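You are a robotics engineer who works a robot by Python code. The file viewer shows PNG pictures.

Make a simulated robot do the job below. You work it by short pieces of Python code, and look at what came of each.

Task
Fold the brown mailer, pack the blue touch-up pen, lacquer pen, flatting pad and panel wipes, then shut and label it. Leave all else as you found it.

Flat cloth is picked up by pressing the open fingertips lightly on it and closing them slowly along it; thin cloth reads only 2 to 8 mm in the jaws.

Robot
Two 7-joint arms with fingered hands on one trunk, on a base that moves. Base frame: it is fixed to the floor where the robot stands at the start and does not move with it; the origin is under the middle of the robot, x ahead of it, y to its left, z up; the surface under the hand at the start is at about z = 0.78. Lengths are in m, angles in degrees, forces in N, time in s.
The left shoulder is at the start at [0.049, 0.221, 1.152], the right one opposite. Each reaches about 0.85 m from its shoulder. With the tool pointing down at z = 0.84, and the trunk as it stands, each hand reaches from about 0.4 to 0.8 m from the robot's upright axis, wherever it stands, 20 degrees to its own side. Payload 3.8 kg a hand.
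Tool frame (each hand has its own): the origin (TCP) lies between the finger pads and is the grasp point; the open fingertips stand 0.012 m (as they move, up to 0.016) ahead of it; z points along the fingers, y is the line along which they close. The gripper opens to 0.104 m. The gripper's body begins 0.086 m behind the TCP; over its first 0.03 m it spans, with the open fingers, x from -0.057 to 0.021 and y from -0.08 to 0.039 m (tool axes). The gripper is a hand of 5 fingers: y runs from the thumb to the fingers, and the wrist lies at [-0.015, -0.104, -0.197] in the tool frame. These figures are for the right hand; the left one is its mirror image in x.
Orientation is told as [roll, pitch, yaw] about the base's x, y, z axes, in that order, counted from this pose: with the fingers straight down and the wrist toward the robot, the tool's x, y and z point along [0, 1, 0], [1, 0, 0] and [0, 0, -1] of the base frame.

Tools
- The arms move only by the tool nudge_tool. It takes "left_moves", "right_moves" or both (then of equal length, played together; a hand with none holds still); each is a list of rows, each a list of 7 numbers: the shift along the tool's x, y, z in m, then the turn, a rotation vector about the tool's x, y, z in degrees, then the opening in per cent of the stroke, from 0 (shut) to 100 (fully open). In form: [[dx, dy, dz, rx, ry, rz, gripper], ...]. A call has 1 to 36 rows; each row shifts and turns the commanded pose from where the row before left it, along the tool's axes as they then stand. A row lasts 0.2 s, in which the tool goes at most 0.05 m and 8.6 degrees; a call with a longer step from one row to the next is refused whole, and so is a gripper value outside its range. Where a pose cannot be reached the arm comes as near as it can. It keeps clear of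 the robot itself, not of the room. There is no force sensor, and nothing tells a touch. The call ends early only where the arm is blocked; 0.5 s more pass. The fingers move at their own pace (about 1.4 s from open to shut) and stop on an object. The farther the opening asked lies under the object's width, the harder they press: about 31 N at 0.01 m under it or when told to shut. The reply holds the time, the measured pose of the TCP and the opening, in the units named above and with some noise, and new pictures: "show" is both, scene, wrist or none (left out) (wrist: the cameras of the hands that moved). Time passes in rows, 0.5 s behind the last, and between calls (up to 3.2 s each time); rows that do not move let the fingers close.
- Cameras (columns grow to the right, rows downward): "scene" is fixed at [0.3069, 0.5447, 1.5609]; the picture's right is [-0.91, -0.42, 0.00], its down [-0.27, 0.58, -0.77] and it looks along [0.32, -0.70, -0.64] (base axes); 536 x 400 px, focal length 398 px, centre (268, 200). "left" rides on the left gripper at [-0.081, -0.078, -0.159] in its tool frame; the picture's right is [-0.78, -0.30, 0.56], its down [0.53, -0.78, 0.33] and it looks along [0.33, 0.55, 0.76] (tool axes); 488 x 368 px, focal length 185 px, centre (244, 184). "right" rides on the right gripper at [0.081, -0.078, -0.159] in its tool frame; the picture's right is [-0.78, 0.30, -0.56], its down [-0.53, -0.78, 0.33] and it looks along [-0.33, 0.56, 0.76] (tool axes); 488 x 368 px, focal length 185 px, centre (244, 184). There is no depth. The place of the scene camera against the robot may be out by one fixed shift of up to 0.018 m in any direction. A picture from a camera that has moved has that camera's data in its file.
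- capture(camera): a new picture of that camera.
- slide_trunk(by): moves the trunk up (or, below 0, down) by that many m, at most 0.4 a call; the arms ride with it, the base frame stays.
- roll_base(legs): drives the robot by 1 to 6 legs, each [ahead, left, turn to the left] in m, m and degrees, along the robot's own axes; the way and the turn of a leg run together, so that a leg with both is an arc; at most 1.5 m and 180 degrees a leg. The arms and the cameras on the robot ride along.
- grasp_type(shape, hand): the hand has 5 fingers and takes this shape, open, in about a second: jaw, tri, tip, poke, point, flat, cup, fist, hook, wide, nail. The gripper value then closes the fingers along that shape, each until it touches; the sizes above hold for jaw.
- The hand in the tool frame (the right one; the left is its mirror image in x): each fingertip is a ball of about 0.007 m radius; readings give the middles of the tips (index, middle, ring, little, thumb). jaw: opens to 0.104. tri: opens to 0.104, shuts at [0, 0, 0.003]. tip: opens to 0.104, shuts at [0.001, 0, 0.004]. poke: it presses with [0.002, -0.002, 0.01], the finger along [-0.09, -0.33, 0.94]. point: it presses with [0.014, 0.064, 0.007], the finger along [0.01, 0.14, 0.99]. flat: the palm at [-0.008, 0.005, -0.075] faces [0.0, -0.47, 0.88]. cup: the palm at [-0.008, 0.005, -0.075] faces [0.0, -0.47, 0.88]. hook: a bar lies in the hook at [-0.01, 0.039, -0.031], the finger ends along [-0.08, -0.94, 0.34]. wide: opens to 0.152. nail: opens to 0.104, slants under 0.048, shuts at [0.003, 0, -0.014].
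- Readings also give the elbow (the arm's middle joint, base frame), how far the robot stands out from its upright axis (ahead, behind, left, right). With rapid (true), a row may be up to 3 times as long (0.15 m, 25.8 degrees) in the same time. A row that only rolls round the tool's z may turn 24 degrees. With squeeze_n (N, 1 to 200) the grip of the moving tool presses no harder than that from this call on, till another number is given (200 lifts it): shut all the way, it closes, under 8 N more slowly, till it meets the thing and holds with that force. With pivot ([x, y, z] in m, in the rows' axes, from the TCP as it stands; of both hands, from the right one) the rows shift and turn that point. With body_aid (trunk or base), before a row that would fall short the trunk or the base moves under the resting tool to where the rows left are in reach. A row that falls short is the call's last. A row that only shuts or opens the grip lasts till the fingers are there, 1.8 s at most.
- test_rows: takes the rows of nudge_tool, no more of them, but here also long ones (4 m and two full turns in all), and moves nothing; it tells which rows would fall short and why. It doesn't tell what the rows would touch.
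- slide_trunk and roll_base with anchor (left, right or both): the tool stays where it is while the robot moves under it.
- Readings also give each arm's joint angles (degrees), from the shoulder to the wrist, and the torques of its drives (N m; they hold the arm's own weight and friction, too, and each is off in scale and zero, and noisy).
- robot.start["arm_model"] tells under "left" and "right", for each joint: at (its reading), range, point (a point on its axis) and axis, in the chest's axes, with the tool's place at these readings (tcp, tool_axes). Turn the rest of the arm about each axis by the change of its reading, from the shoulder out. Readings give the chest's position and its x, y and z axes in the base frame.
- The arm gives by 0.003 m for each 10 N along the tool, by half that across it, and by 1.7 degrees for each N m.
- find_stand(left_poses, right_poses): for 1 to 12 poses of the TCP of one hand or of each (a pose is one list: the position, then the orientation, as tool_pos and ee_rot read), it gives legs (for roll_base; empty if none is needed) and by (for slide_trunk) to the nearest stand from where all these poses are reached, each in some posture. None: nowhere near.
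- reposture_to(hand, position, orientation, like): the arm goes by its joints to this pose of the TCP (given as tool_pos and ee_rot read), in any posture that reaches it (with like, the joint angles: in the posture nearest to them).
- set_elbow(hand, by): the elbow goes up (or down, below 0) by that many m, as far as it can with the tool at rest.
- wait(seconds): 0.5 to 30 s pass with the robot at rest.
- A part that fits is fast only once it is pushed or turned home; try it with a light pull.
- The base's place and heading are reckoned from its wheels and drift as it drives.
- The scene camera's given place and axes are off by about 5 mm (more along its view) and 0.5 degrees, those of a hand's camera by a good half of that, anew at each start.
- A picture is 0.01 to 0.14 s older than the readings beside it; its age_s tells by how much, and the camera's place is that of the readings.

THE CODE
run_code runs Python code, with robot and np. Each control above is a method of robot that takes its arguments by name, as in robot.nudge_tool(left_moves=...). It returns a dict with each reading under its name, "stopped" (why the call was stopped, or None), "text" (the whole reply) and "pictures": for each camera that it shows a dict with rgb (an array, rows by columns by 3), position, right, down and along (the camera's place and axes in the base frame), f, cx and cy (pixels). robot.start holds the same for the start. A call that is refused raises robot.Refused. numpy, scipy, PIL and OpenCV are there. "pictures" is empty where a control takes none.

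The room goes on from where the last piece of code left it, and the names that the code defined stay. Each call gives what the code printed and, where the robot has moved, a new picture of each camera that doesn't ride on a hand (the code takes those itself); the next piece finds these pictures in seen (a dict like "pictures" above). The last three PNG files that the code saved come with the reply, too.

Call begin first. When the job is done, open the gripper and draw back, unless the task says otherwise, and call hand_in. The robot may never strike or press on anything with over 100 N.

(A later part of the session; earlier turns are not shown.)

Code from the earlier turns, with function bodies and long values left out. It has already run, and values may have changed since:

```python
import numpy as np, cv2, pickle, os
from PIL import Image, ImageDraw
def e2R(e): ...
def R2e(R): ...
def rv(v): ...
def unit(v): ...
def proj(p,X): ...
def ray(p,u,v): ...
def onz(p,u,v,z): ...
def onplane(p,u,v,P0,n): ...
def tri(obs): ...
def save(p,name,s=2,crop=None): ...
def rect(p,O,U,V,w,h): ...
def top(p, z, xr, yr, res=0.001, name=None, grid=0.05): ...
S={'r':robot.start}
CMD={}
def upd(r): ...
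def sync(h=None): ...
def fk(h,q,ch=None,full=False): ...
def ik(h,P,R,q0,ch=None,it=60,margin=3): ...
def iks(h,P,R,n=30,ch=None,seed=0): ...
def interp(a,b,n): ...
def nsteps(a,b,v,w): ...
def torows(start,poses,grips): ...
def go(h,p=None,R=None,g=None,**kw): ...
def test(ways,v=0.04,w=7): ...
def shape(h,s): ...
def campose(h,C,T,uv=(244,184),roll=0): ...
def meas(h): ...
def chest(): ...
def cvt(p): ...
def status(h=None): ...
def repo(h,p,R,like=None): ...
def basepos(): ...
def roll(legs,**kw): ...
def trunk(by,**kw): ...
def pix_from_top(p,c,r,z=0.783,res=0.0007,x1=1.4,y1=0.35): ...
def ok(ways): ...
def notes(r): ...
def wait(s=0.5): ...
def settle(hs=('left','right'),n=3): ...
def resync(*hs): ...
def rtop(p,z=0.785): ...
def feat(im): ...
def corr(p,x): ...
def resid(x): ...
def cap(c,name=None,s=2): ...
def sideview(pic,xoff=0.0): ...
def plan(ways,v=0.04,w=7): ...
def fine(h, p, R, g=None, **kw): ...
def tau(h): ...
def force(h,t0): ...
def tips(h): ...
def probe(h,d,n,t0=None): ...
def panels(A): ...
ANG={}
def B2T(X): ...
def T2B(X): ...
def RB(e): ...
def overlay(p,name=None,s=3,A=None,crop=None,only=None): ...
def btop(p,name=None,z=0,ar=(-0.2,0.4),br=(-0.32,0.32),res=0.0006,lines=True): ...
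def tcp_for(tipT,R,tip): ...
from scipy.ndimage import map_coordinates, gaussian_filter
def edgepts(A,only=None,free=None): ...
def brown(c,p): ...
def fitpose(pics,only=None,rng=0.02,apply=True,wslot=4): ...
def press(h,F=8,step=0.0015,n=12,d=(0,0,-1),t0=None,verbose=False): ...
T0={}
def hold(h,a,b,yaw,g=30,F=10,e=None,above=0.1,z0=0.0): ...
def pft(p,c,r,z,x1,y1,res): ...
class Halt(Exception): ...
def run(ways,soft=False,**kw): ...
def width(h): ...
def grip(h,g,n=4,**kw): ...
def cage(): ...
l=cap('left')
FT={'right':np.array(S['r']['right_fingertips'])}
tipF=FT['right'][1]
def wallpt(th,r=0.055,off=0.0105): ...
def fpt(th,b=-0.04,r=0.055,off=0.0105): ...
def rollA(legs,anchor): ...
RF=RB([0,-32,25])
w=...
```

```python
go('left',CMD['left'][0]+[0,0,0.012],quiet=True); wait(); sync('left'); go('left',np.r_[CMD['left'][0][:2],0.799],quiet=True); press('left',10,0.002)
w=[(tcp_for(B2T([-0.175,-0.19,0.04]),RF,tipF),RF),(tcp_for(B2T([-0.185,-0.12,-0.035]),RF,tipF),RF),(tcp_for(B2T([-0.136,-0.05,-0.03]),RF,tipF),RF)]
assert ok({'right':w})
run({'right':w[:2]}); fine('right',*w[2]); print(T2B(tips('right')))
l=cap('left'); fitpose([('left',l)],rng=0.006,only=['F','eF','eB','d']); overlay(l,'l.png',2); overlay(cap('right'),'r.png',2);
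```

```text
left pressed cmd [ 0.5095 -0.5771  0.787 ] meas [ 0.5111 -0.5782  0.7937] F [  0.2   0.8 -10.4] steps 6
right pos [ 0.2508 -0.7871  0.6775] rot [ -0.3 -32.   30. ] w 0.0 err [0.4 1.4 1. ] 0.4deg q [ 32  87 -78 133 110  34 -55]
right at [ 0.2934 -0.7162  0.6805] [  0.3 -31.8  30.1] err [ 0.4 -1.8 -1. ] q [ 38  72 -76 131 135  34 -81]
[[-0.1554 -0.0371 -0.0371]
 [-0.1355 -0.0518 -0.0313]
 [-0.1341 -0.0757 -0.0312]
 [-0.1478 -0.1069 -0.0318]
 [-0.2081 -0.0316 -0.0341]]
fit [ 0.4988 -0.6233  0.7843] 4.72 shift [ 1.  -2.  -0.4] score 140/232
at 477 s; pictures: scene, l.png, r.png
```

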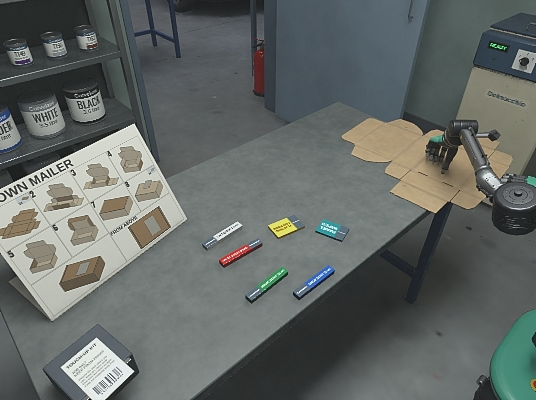

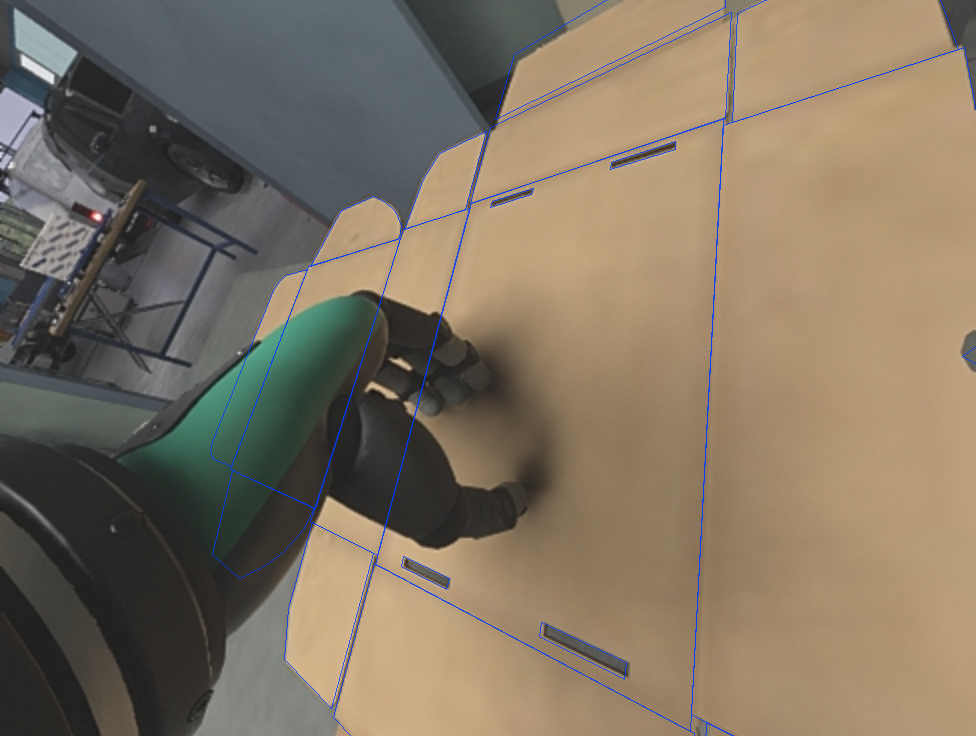

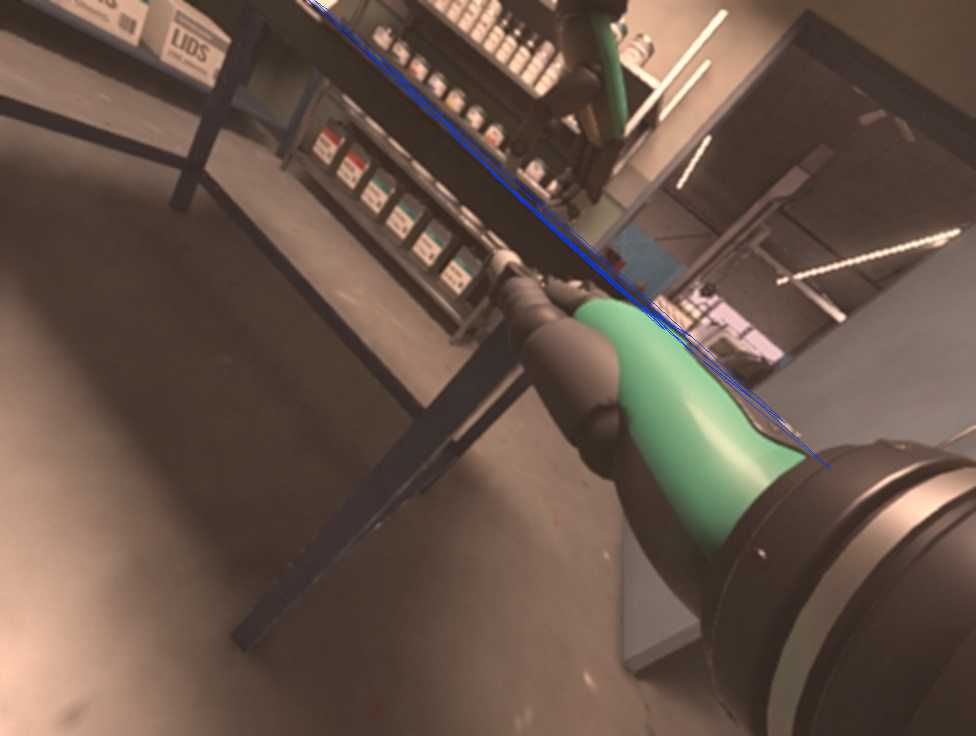

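```python
lib9=r'''
ALLE={'F':[0,1,2,3,4,5],'B':[0,2],'lid':[0,2],'tuck':[0,1,2,3,4,5,6]}
def edgescore(pics,A,names,free=None):
    X,m=edgepts(A,names,free); tot=0
    for c,p in pics:
        if '_L' not in p: p['_L']=[gaussian_filter(np.log(p['rgb'][...,k].astype(float)+15),0.6) for k in range(3)]
        Y=B2T(X); z=(Y-p['position'])@p['along']; u=proj(p,Y); 
        # edge direction in the picture
        u2=proj(p,B2T(X+m*0.001)); n=u2-u; n/=np.linalg.norm(n,axis=1,keepdims=True)+1e-9
        okk=(z>0.03)&(u[:,0]>4)&(u[:,0]<p['rgb'].shape[1]-4)&(u[:,1]>4)&(u[:,1]<p['rgb'].shape[0]-4)
        d=np.array([map_coordinates(L,((u+n*1.0)[:,::-1]-.5).T,order=1,mode='nearest')-map_coordinates(L,((u-n*1.0)[:,::-1]-.5).T,order=1,mode='nearest') for L in p['_L']])
        tot+=(np.minimum(np.abs(d).max(0),0.15)/0.15*okk).sum()
    return tot/len(X)
def fitang(pics,key,names,lo,hi,apply=True,step=0.5):
    g=np.arange(lo,hi+.01,step); s=np.array([edgescore(pics,{**ANG,key:a},names) for a in g])
    pk=[i for i in range(1,len(g)-1) if s[i]>=s[i-1] and s[i]>s[i+1]]; pk.sort(key=lambda i:-s[i])
    print(key,[(float(g[i]),round(float(s[i]),2)) for i in pk[:3]])
    if apply and pk: ANG[key]=float(g[pk[0]])
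'''
open('lib9.py','w').write(lib9); exec(lib9)
def fgo(ths,b=-0.05,**kw): return run({'right':[(tcp_for(B2T(fpt(t,b)),RF,tipF),RF) for t in ths]},**kw)
fgo([-6],quiet=True); t0=tau('right')
for ths in [[0],[5],[10],[15,20],[25,30],[35,40],[45,50]]:
    fgo(ths,quiet=True,v=0.01); print(ths,np.round(force('right',t0),1),T2B(tips('right'))[[1,2]].ravel())
l=cap('left'); fitang([('left',l)],'F',['F','eF'],0,100); im1=overlay(l,None,2)
fgo([40,30,20,10,0,-10],v=0.01,quiet=True); 
l=cap('left'); fitang([('left',l)],'F',['F','eF'],-5,100); im2=overlay(l,None,2)
Image.fromarray(np.hstack([im1,im2])).save('l.png')
```

```text
[0] [-3.5 -2.3  3.1] [-0.1376 -0.05   -0.0115 -0.1362 -0.0739 -0.0111]
[5] [-2.8 -2.3  3.5] [-0.1386 -0.0498 -0.0075 -0.1371 -0.0737 -0.0071]
[10] [-3.5 -3.5  5. ] [-0.1372 -0.0497 -0.0014 -0.137  -0.0744 -0.0033]
[15, 20] [0.7 0.4 2.9] [-0.1399 -0.0518 -0.0039 -0.1372 -0.0751  0.0018]
[25, 30] [ 0.5 -0.4  6.9] [-0.1353 -0.0515  0.009  -0.1339 -0.0748  0.0106]
[35, 40] [1.6 0.6 7.9] [-0.1312 -0.0515  0.0197 -0.1307 -0.0751  0.0208]
[45, 50] [5.1 3.7 5.2] [-0.1237 -0.0521  0.0288 -0.1236 -0.0766  0.0313]
F [(43.0, 0.09), (98.0, 0.06), (99.0, 0.05)]
F [(99.0, 0.05), (97.0, 0.05), (84.0, 0.05)]
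at 485 s; pictures: scene, l.png
```

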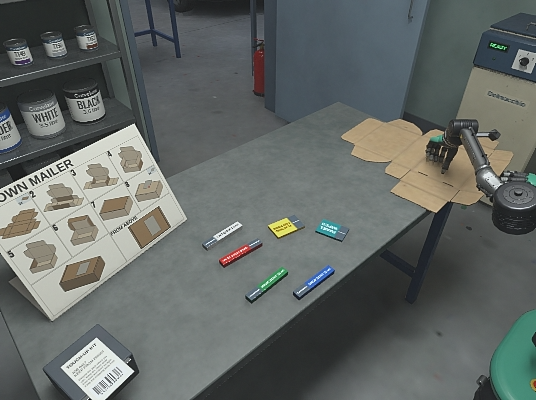

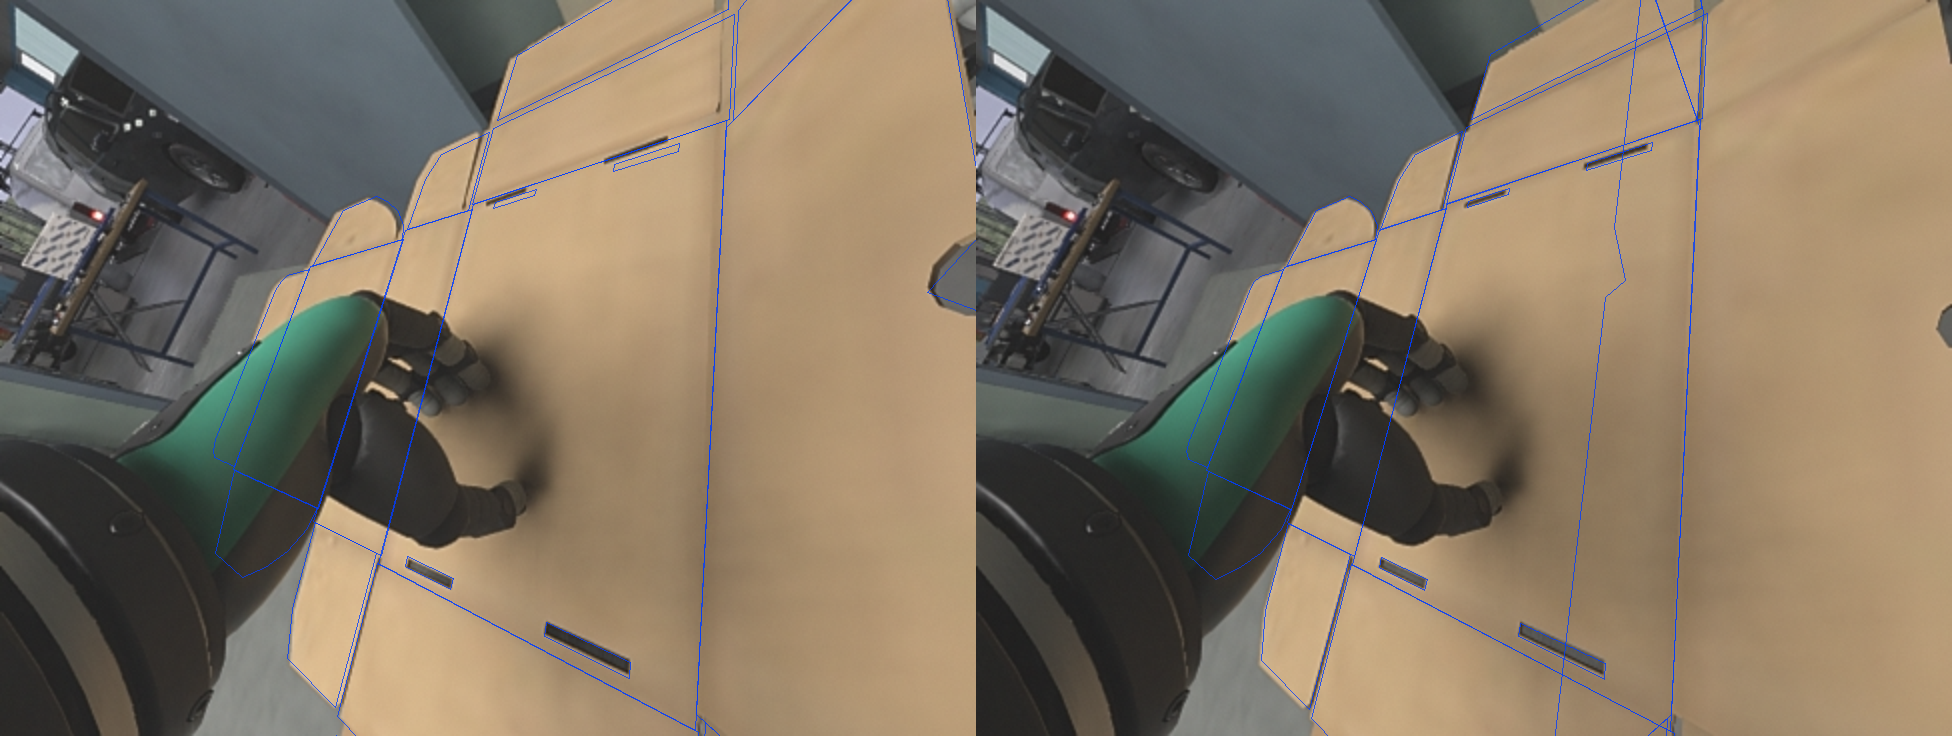

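```python
r_=cap('right'); s_=cap('scene')
fitang([('left',l),('scene',s_),('right',r_)],'F',['F','eF'],-5,50)
overlay(r_,'r.png',3,crop=(60,0,400,260),only=['F','eFL','eFR']); overlay(s_,'s.png',6,crop=(330,100,536,230));
```

```text
F [(12.0, 1.5), (10.5, 1.49), (16.0, 1.29)]
at 485 s; pictures: r.png, s.png
```

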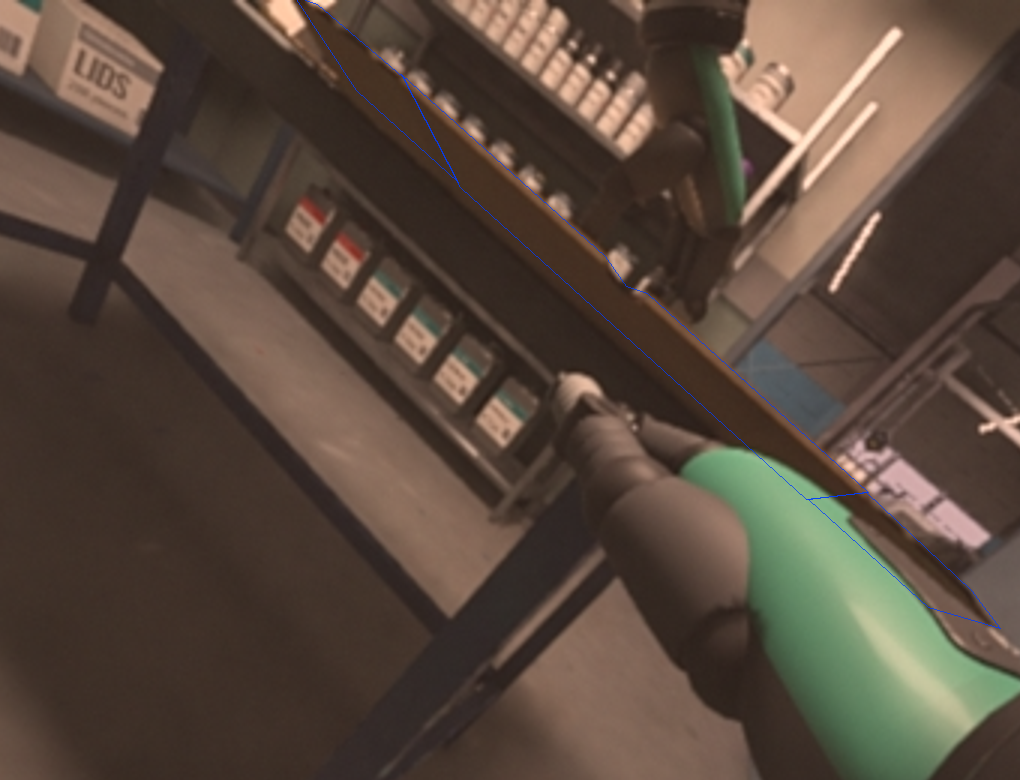

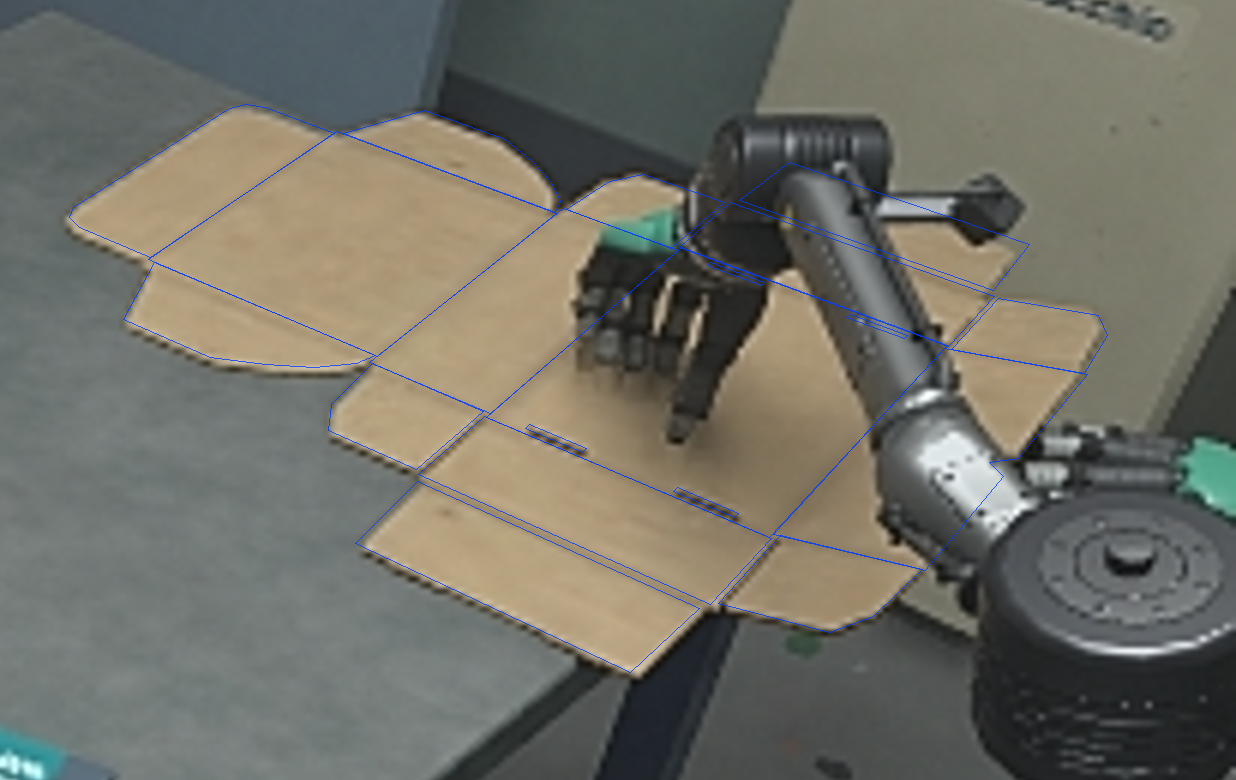

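```python
press('left',13,0.0015,3,t0=T0['left'])
w=[(tcp_for(B2T(fpt(t,0.045)),RF,tipF),RF) for t in [-5,10,25,40,55,70,80,90,100,110,120]]
assert ok({'right':w})
fgo([-5],0.045,quiet=True,v=0.02); fgo([0],0.045,quiet=True); t0=tau('right')
for ths in [[15,30],[45,60],[70,80],[90,100],[110],[120]]:
    fgo(ths,0.045,quiet=True,v=0.01); print(ths,np.round(force('right',t0),1),np.round(force('left',T0['left']),1),T2B(tips('right'))[[1,2]].ravel())
l=cap('left'); fitpose([('left',l)],rng=0.006,only=['eB','d']); fitang([('left',l),('right',cap('right'))],'F',['F','eF'],90,135); im1=overlay(l,None,2)
fgo([105,90,75,60,50],0.045,v=0.01,quiet=True); 
l=cap('left'); r_=cap('right'); fitang([('left',l),('right',r_)],'F',['F','eF'],45,120); im2=overlay(l,None,2)
Image.fromarray(np.hstack([im1,im2])).save('l.png'); overlay(r_,'r.png',2);
```

```text
left pressed cmd [ 0.5095 -0.5771  0.784 ] meas [ 0.5104 -0.578   0.7952] F [  0.3  -0.1 -15.3] steps 2
[15, 30] [1.7 0.3 3.6] [ -0.4  -0.  -15. ] [-0.1363  0.045   0.0104 -0.1363  0.0203  0.0108]
[45, 60] [6.8 2.5 5.3] [ -0.4  -0.8 -14.4] [-0.1202  0.0437  0.036  -0.1188  0.0211  0.0354]
[70, 80] [9.2 4.  1.2] [ -0.3   0.1 -14.4] [-0.1033  0.0441  0.0561 -0.1009  0.0209  0.0574]
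[90, 100] [12.7  5.7 -4.1] [ -0.8   0.1 -14.4] [-0.0843  0.0443  0.0556 -0.0834  0.0187  0.0557]
[110] [13.5  4.1 -3.3] [  0.2  -0.9 -15.5] [-0.076   0.0443  0.0569 -0.0748  0.0216  0.0545]
[120] [15.4  7.7 -6. ] [ -0.8  -0.5 -14.3] [-0.067   0.0441  0.0538 -0.0656  0.0198  0.0548]
fit [ 0.4994 -0.6232  0.7843] 5.32 shift [0.6 0.1 0.6] score 92/132
F [(110.0, 0.97), (112.0, 0.88), (115.5, 0.67)]
F [(72.0, 1.02), (74.0, 0.96), (61.5, 0.82)]
at 497 s; pictures: scene, l.png, r.png
```

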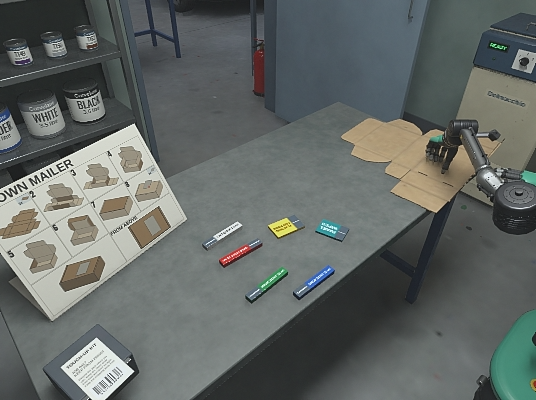

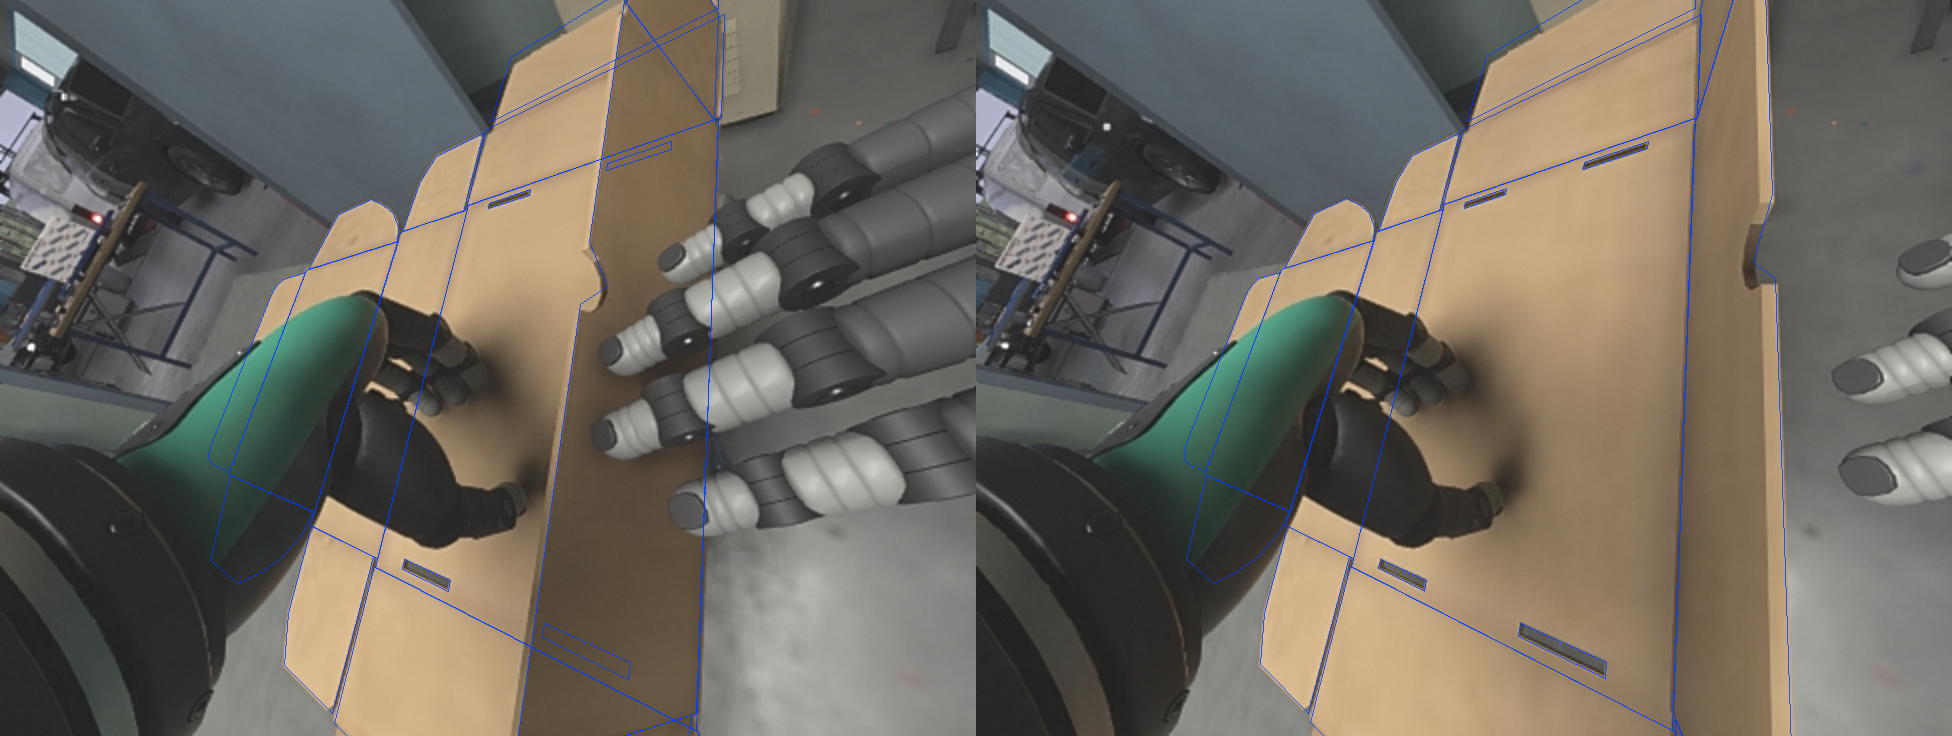

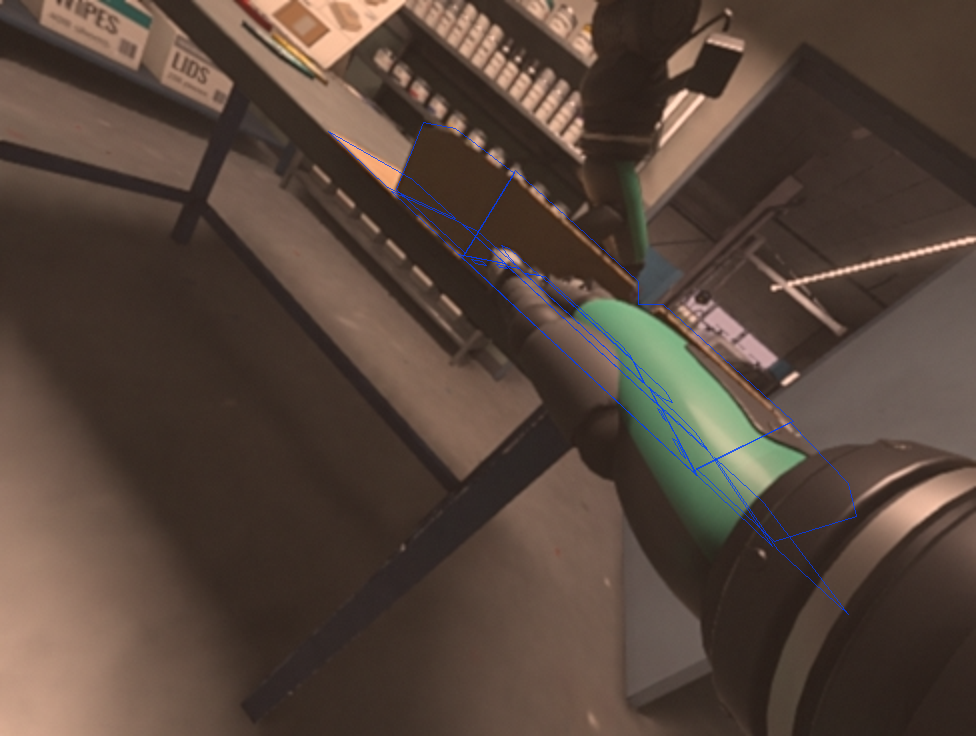

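```python
wait(5); l=cap('left'); fitang([('left',l)],'F',['F','eF'],45,120)
fgo([70,85,100,115,125,131,137],0.045,v=0.01,quiet=True); 
l=cap('left'); fitang([('left',l)],'F',['F','eF'],110,145); im1=overlay(l,None,2)
fgo([125,110,95,80,70],0.045,v=0.01,quiet=True); 
l=cap('left'); fitpose([('left',l)],rng=0.006,only=['eB','d']); fitang([('left',l)],'F',['F','eF'],45,120); im2=overlay(l,None,2)
Image.fromarray(np.hstack([im1,im2])).save('l.png')
```

```text
F [(74.0, 0.31), (72.0, 0.29), (113.0, 0.07)]
F [(125.5, 0.47), (124.0, 0.46), (142.5, 0.11)]
fit [ 0.4999 -0.6231  0.7843] 5.14 shift [ 0.5  0.1 -0.2] score 134/132
F [(82.5, 0.16), (85.0, 0.1), (81.0, 0.1)]
at 507 s; pictures: scene, l.png
```

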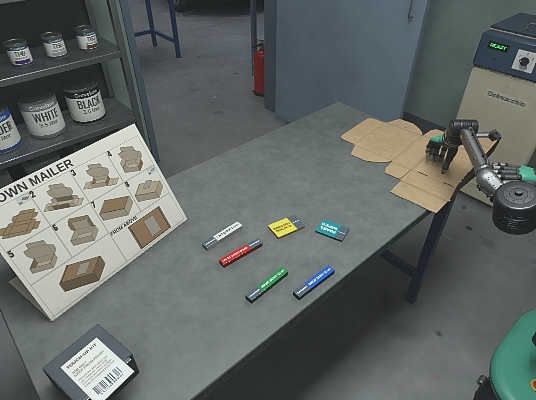

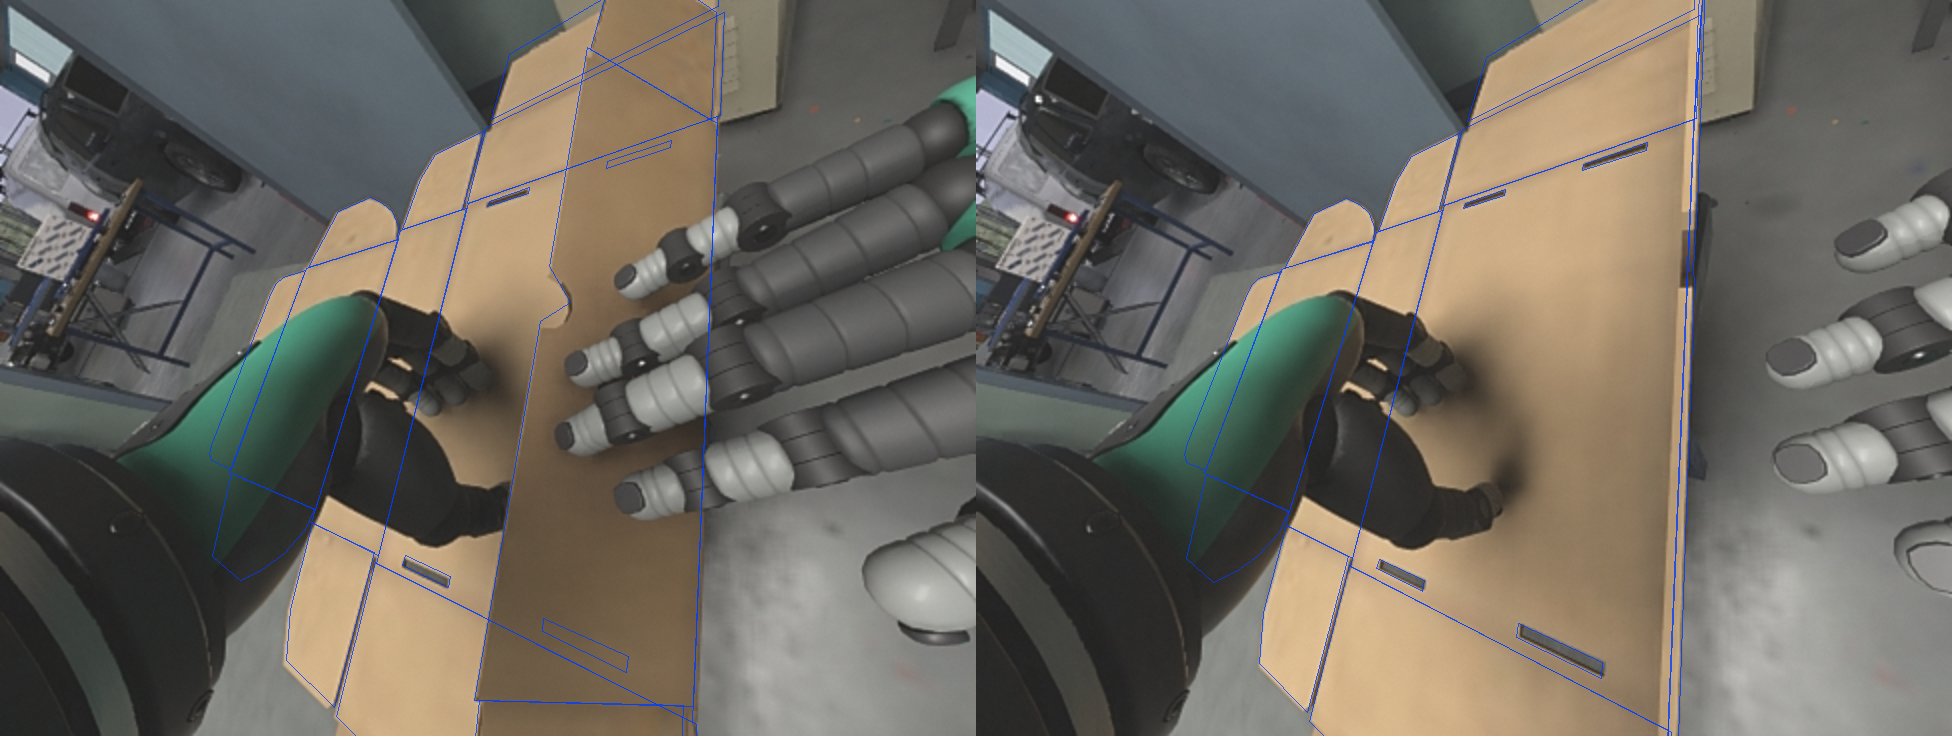

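```python
fgo([85,100,115,125,131,137,144],0.045,v=0.01,quiet=True); 
l=cap('left'); fitang([('left',l)],'F',['F','eF'],110,145); im1=overlay(l,None,2)
fgo([135,125,110,95,80,70],0.045,v=0.01,quiet=True); 
l=cap('left'); fitpose([('left',l)],rng=0.006,only=['eB','d']); fitang([('left',l)],'F',['F','eF'],45,120); ANG['F']=90; im2=overlay(l,None,2)
Image.fromarray(np.hstack([im1,im2])).save('l.png')
```

```text
F [(123.5, 0.44), (143.5, 0.11), (141.5, 0.1)]
fit [ 0.5011 -0.6245  0.7843] 5.27 shift [ 1.2 -1.5  0.1] score 124/132
F [(88.5, 0.37), (91.0, 0.18), (82.5, 0.14)]
at 512 s; pictures: scene, l.png
```

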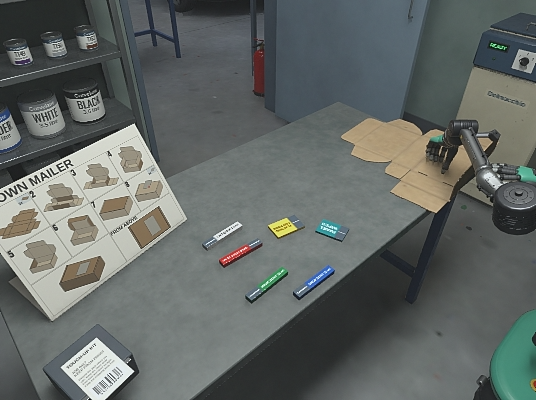

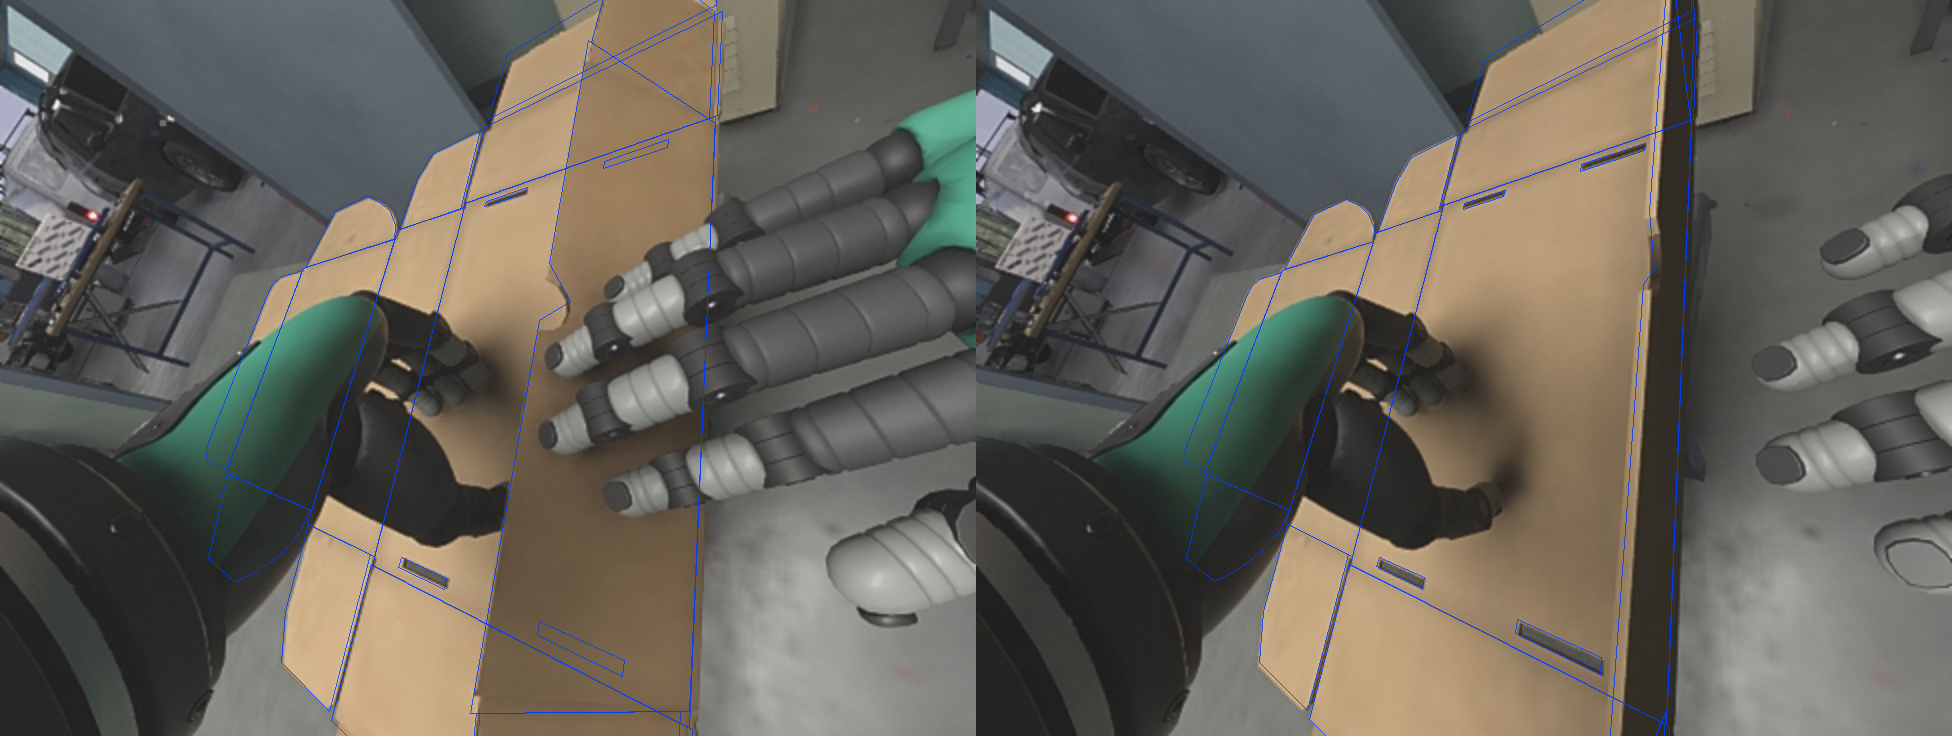

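```python
go('left',CMD['left'][0]+[0,0,0.03],v=0.015,quiet=True); sync('left')
go('left',CMD['left'][0]+[0,0,0.13],quiet=True)
go('right',tcp_for(B2T([-0.17,-0.15,0.05]),RF,tipF),RF,quiet=True)
R2=e2R([0,-15,25])
go('right',tcp_for([0.45,-0.98,0.97],R2,tipF),R2)
go('left',[0.42,-0.40,0.98],e2R([0,0,-30]))
roll([[0.0,-0.25,0],[0.0,0,25]]); status()
l=cap('left','l.png'); r_=cap('right','r.png')
```

```text
right pos [ 0.3564 -1.0132  0.9238] rot [  0.2 -15.2  24.9] w 0.0 err [-1.1 -1.1  0.2] 0.3deg q [ 52 116 -43 114 138 -31 -39]
left pos [ 0.4211 -0.4005  0.9814] rot [  0.   -0.1 -30.3] w 0.0526 err [ 1.1 -0.5  1.4] 0.3deg q [ 99  61 -59 108  84 -79  16]
base [-0.1365 -0.8497 24.9   ] stopped None
left pos [ 0.2847 -0.435   0.9817] rot [ 0.1 -0.  -5.5] w 0.0526 err [0. 0. 0.] 0.0deg q [ 99  61 -59 108  84 -79  16]
right pos [ 0.4836 -1.0175  0.9227] rot [  0.  -15.1  49.7] w 0.0 err [0. 0. 0.] 0.0deg q [ 52 116 -43 114 138 -31 -39]
at 524 s; pictures: scene, l.png, r.png
```

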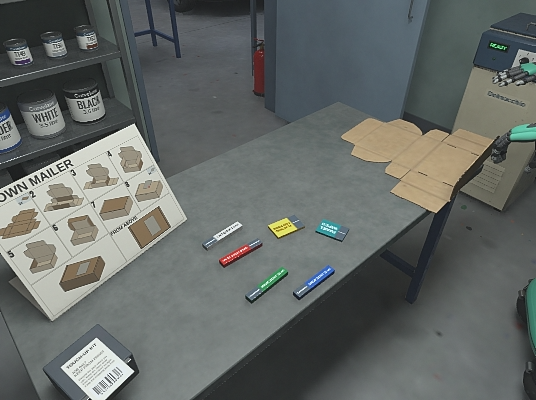

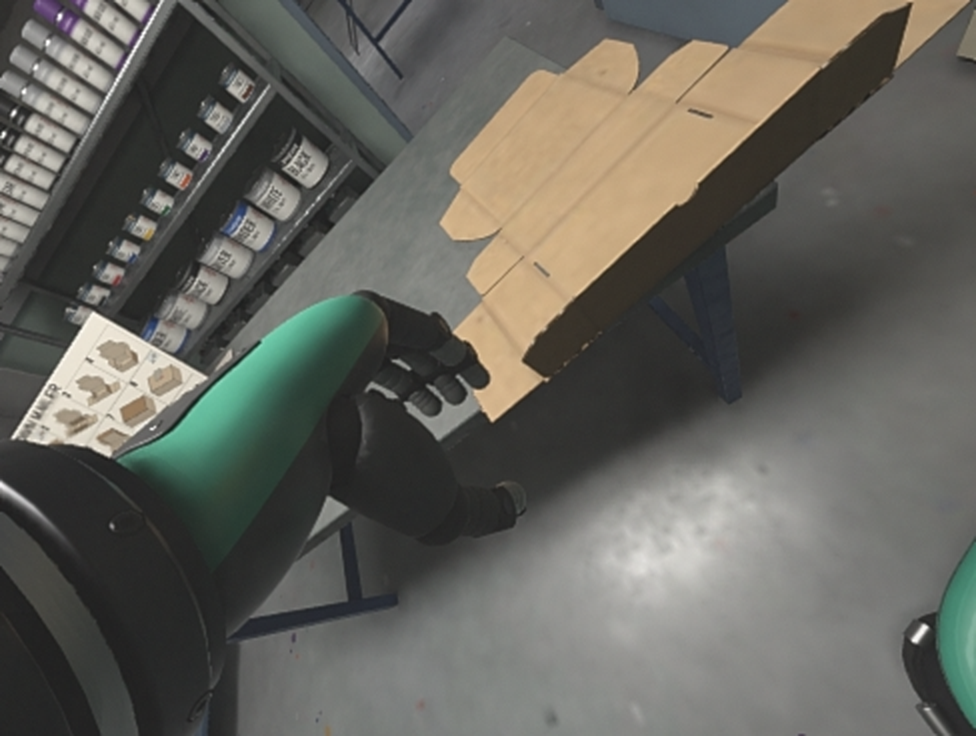

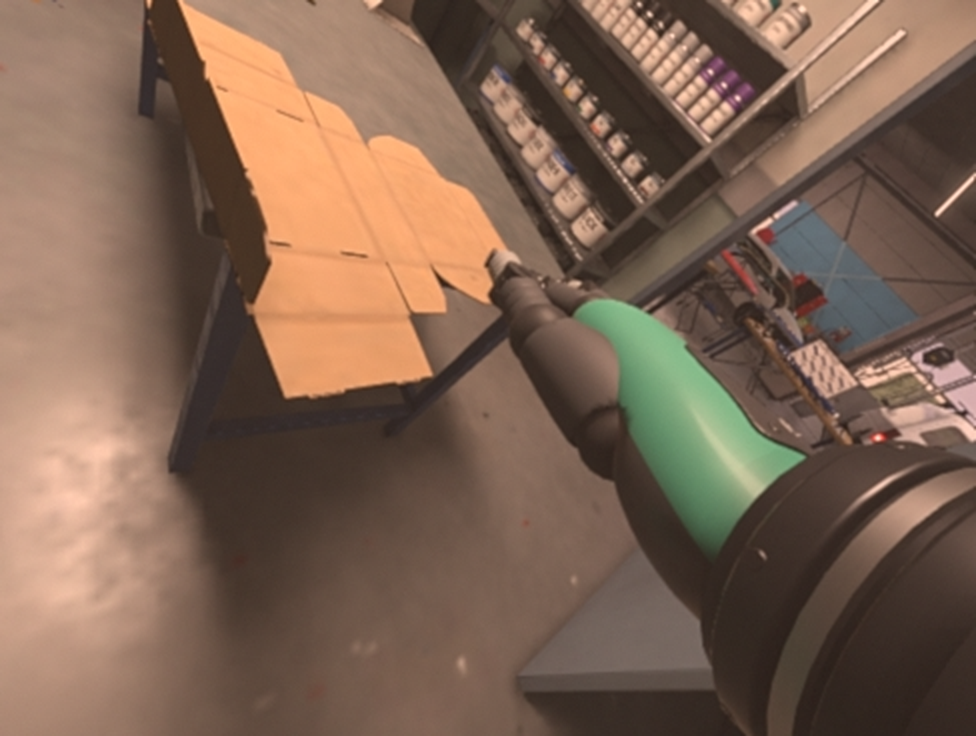

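```python
roll([[0.169,-0.079,0]]); wait(); sync()
l=cap('left'); r_=cap('right'); fitpose([('left',l),('right',r_)],rng=0.015,only=['eB','d','tuck','iL'])
overlay(l,'l.png',2); overlay(r_,'r.png',2)
def lidpt(th,phi,d=0.1,off=0.003,b=-0.15):
    t=np.radians(th); u=np.radians(th+phi)
    return [0.081+0.076*np.cos(t)+d*np.cos(u)+off*np.sin(u), b, 0.076*np.sin(t)+d*np.sin(u)-off*np.cos(u)]
RBk=RB([0,-24,80])
for th in [-8,0,30,60,80,100,130]:
    X=lidpt(th,min(max(th,0),33)*0.55); p=tcp_for(B2T(X),RBk,tipF); q,e=ik('right',p,RBk,[40,70,-40,80,100,-60,-40]); print(th,np.round(X,3),np.round(q),round(e,4))
print(RBk@(FT['right']-tipF).T)
```

```text
base [ 0.0451 -0.8455 25.1   ] stopped None
fit [ 0.5013 -0.6262  0.7843] 4.96 shift [ 0.2 -1.6 -0.3] score 210/254
-8 [ 0.255 -0.15  -0.027] [ 54.  43. -32.  57. 113. -63. -82.] 0.0
0 [ 0.257 -0.15  -0.003] [ 55.  45. -32.  60. 112. -64. -78.] 0.0
30 [ 0.218 -0.15   0.108] [ 52.  58. -28.  84. 113. -63. -60.] 0.0
60 [ 0.142 -0.15   0.163] [ 41.  75. -21. 106. 122. -53. -51.] 0.0001
80 [ 0.083 -0.15   0.174] [ 37.  97. -26. 120. 144. -38. -62.] 0.0
100 [ 0.023 -0.15   0.164] [ 49. 109. -44. 133. 156. -30. -72.] 0.0003
130 [-0.051 -0.15   0.114] [ 57. 111. -65. 141. 161. -25. -88.] 0.0201
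[[-0.0218  0.      0.0213  0.0415 -0.0549]
 [-0.011   0.     -0.0108 -0.0382 -0.0511]
 [-0.0042  0.      0.0014  0.0044  0.0049]]
at 527 s; pictures: scene, l.png, r.png
```

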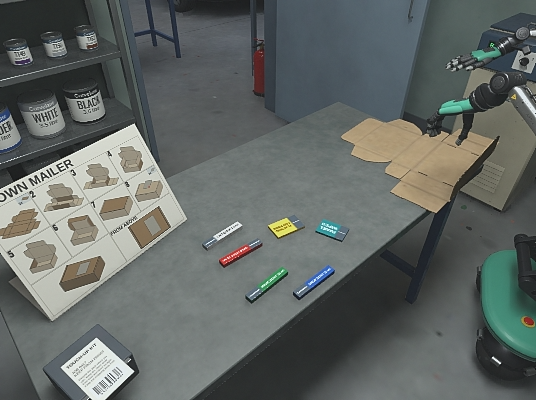

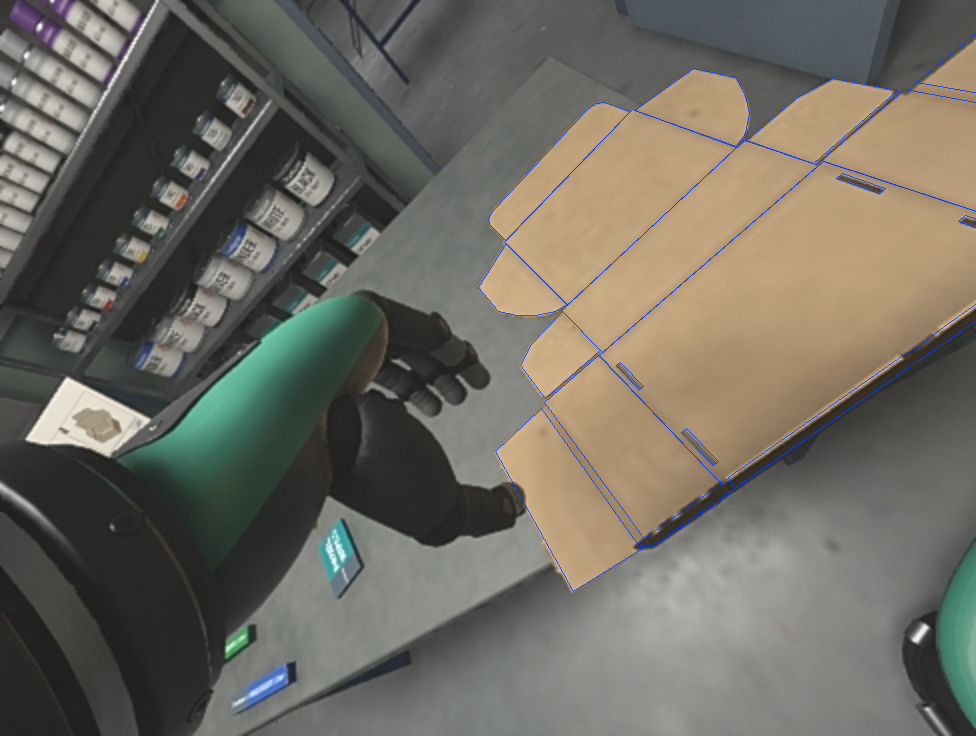

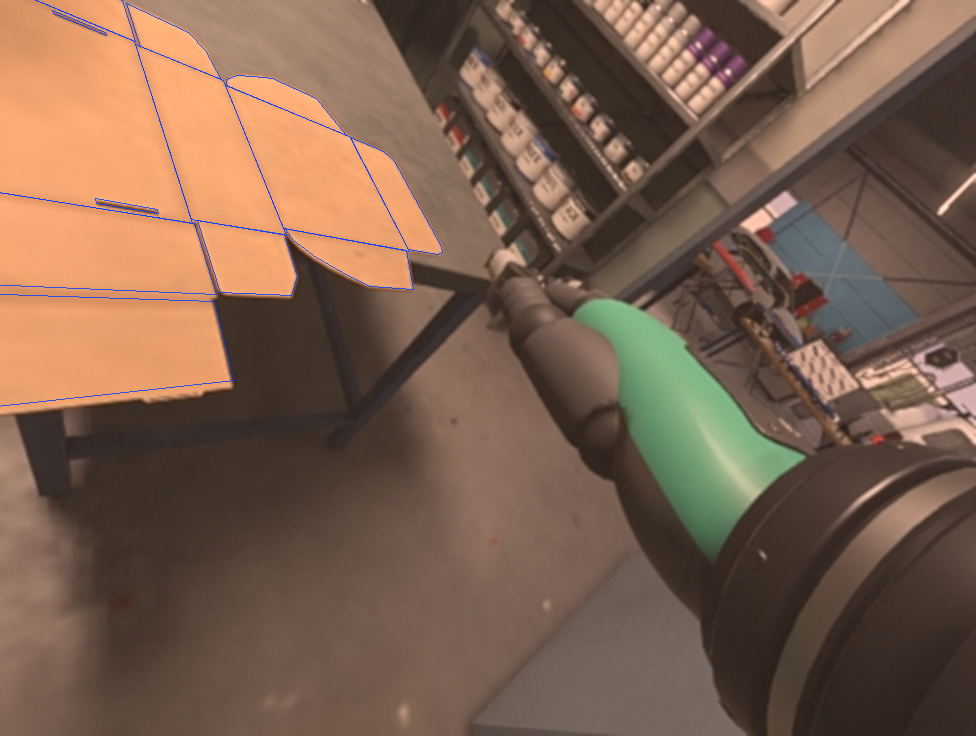

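```python
print(T2B(onz(r_,413/2,252/2,0.78)),T2B(onz(r_,487/2,278/2,0.78)))
hold('left',0.010,0.02,-50,g=50,F=14,above=0.13)
def bgo(ths,b=-0.15,R=None,**kw):
    R=RBk if R is None else R
    return run({'right':[(tcp_for(B2T(lidpt(t,min(max(t,0),33)*0.55,b=b)),R,tipF),R) for t in ths]},**kw)
w=[(tcp_for(B2T([0.24,-0.23,0.08]),RBk,tipF),RBk),(tcp_for(B2T([0.255,-0.21,-0.032]),RBk,tipF),RBk),(tcp_for(B2T([0.255,-0.15,-0.032]),RBk,tipF),RBk)]
assert ok({'right':w})
run({'right':w[:2]}); fine('right',*w[2]); print(T2B(tips('right')))
l=cap('left'); overlay(l,'l.png',2); overlay(cap('right'),'r.png',2);
```

```text
[ 0.325  -0.1089 -0.0043] [ 0.4602 -0.1392 -0.0043]
left at [ 0.51   -0.6035  0.8066] [  0.1  -0.2 -45.1] err [0.4 1.9 0.3] q [ 82  42 -70 105  82 -62 -12]
left pressed cmd [ 0.51   -0.6035  0.7856] meas [ 0.5094 -0.6038  0.7944] F [ -1.   -1.5 -15. ] steps 8
right pos [ 0.7565 -0.9003  0.6913] rot [ -0.  -24.3  85.2] w 0.0 err [0.7 0.7 0.1] 0.4deg q [ 59  51 -45  51 129 -65 -91]
right at [ 0.7522 -0.8413  0.6896] [ -0.1 -23.5  84.7] err [ 1.6  0.  -1.6] q [ 60  47 -47  56 124 -58 -85]
[[ 0.2335 -0.1579 -0.0398]
 [ 0.2574 -0.1492 -0.0352]
 [ 0.2778 -0.1641 -0.0342]
 [ 0.2949 -0.1915 -0.0296]
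 [ 0.1985 -0.1971 -0.0292]]
at 541 s; pictures: scene, l.png, r.png
```

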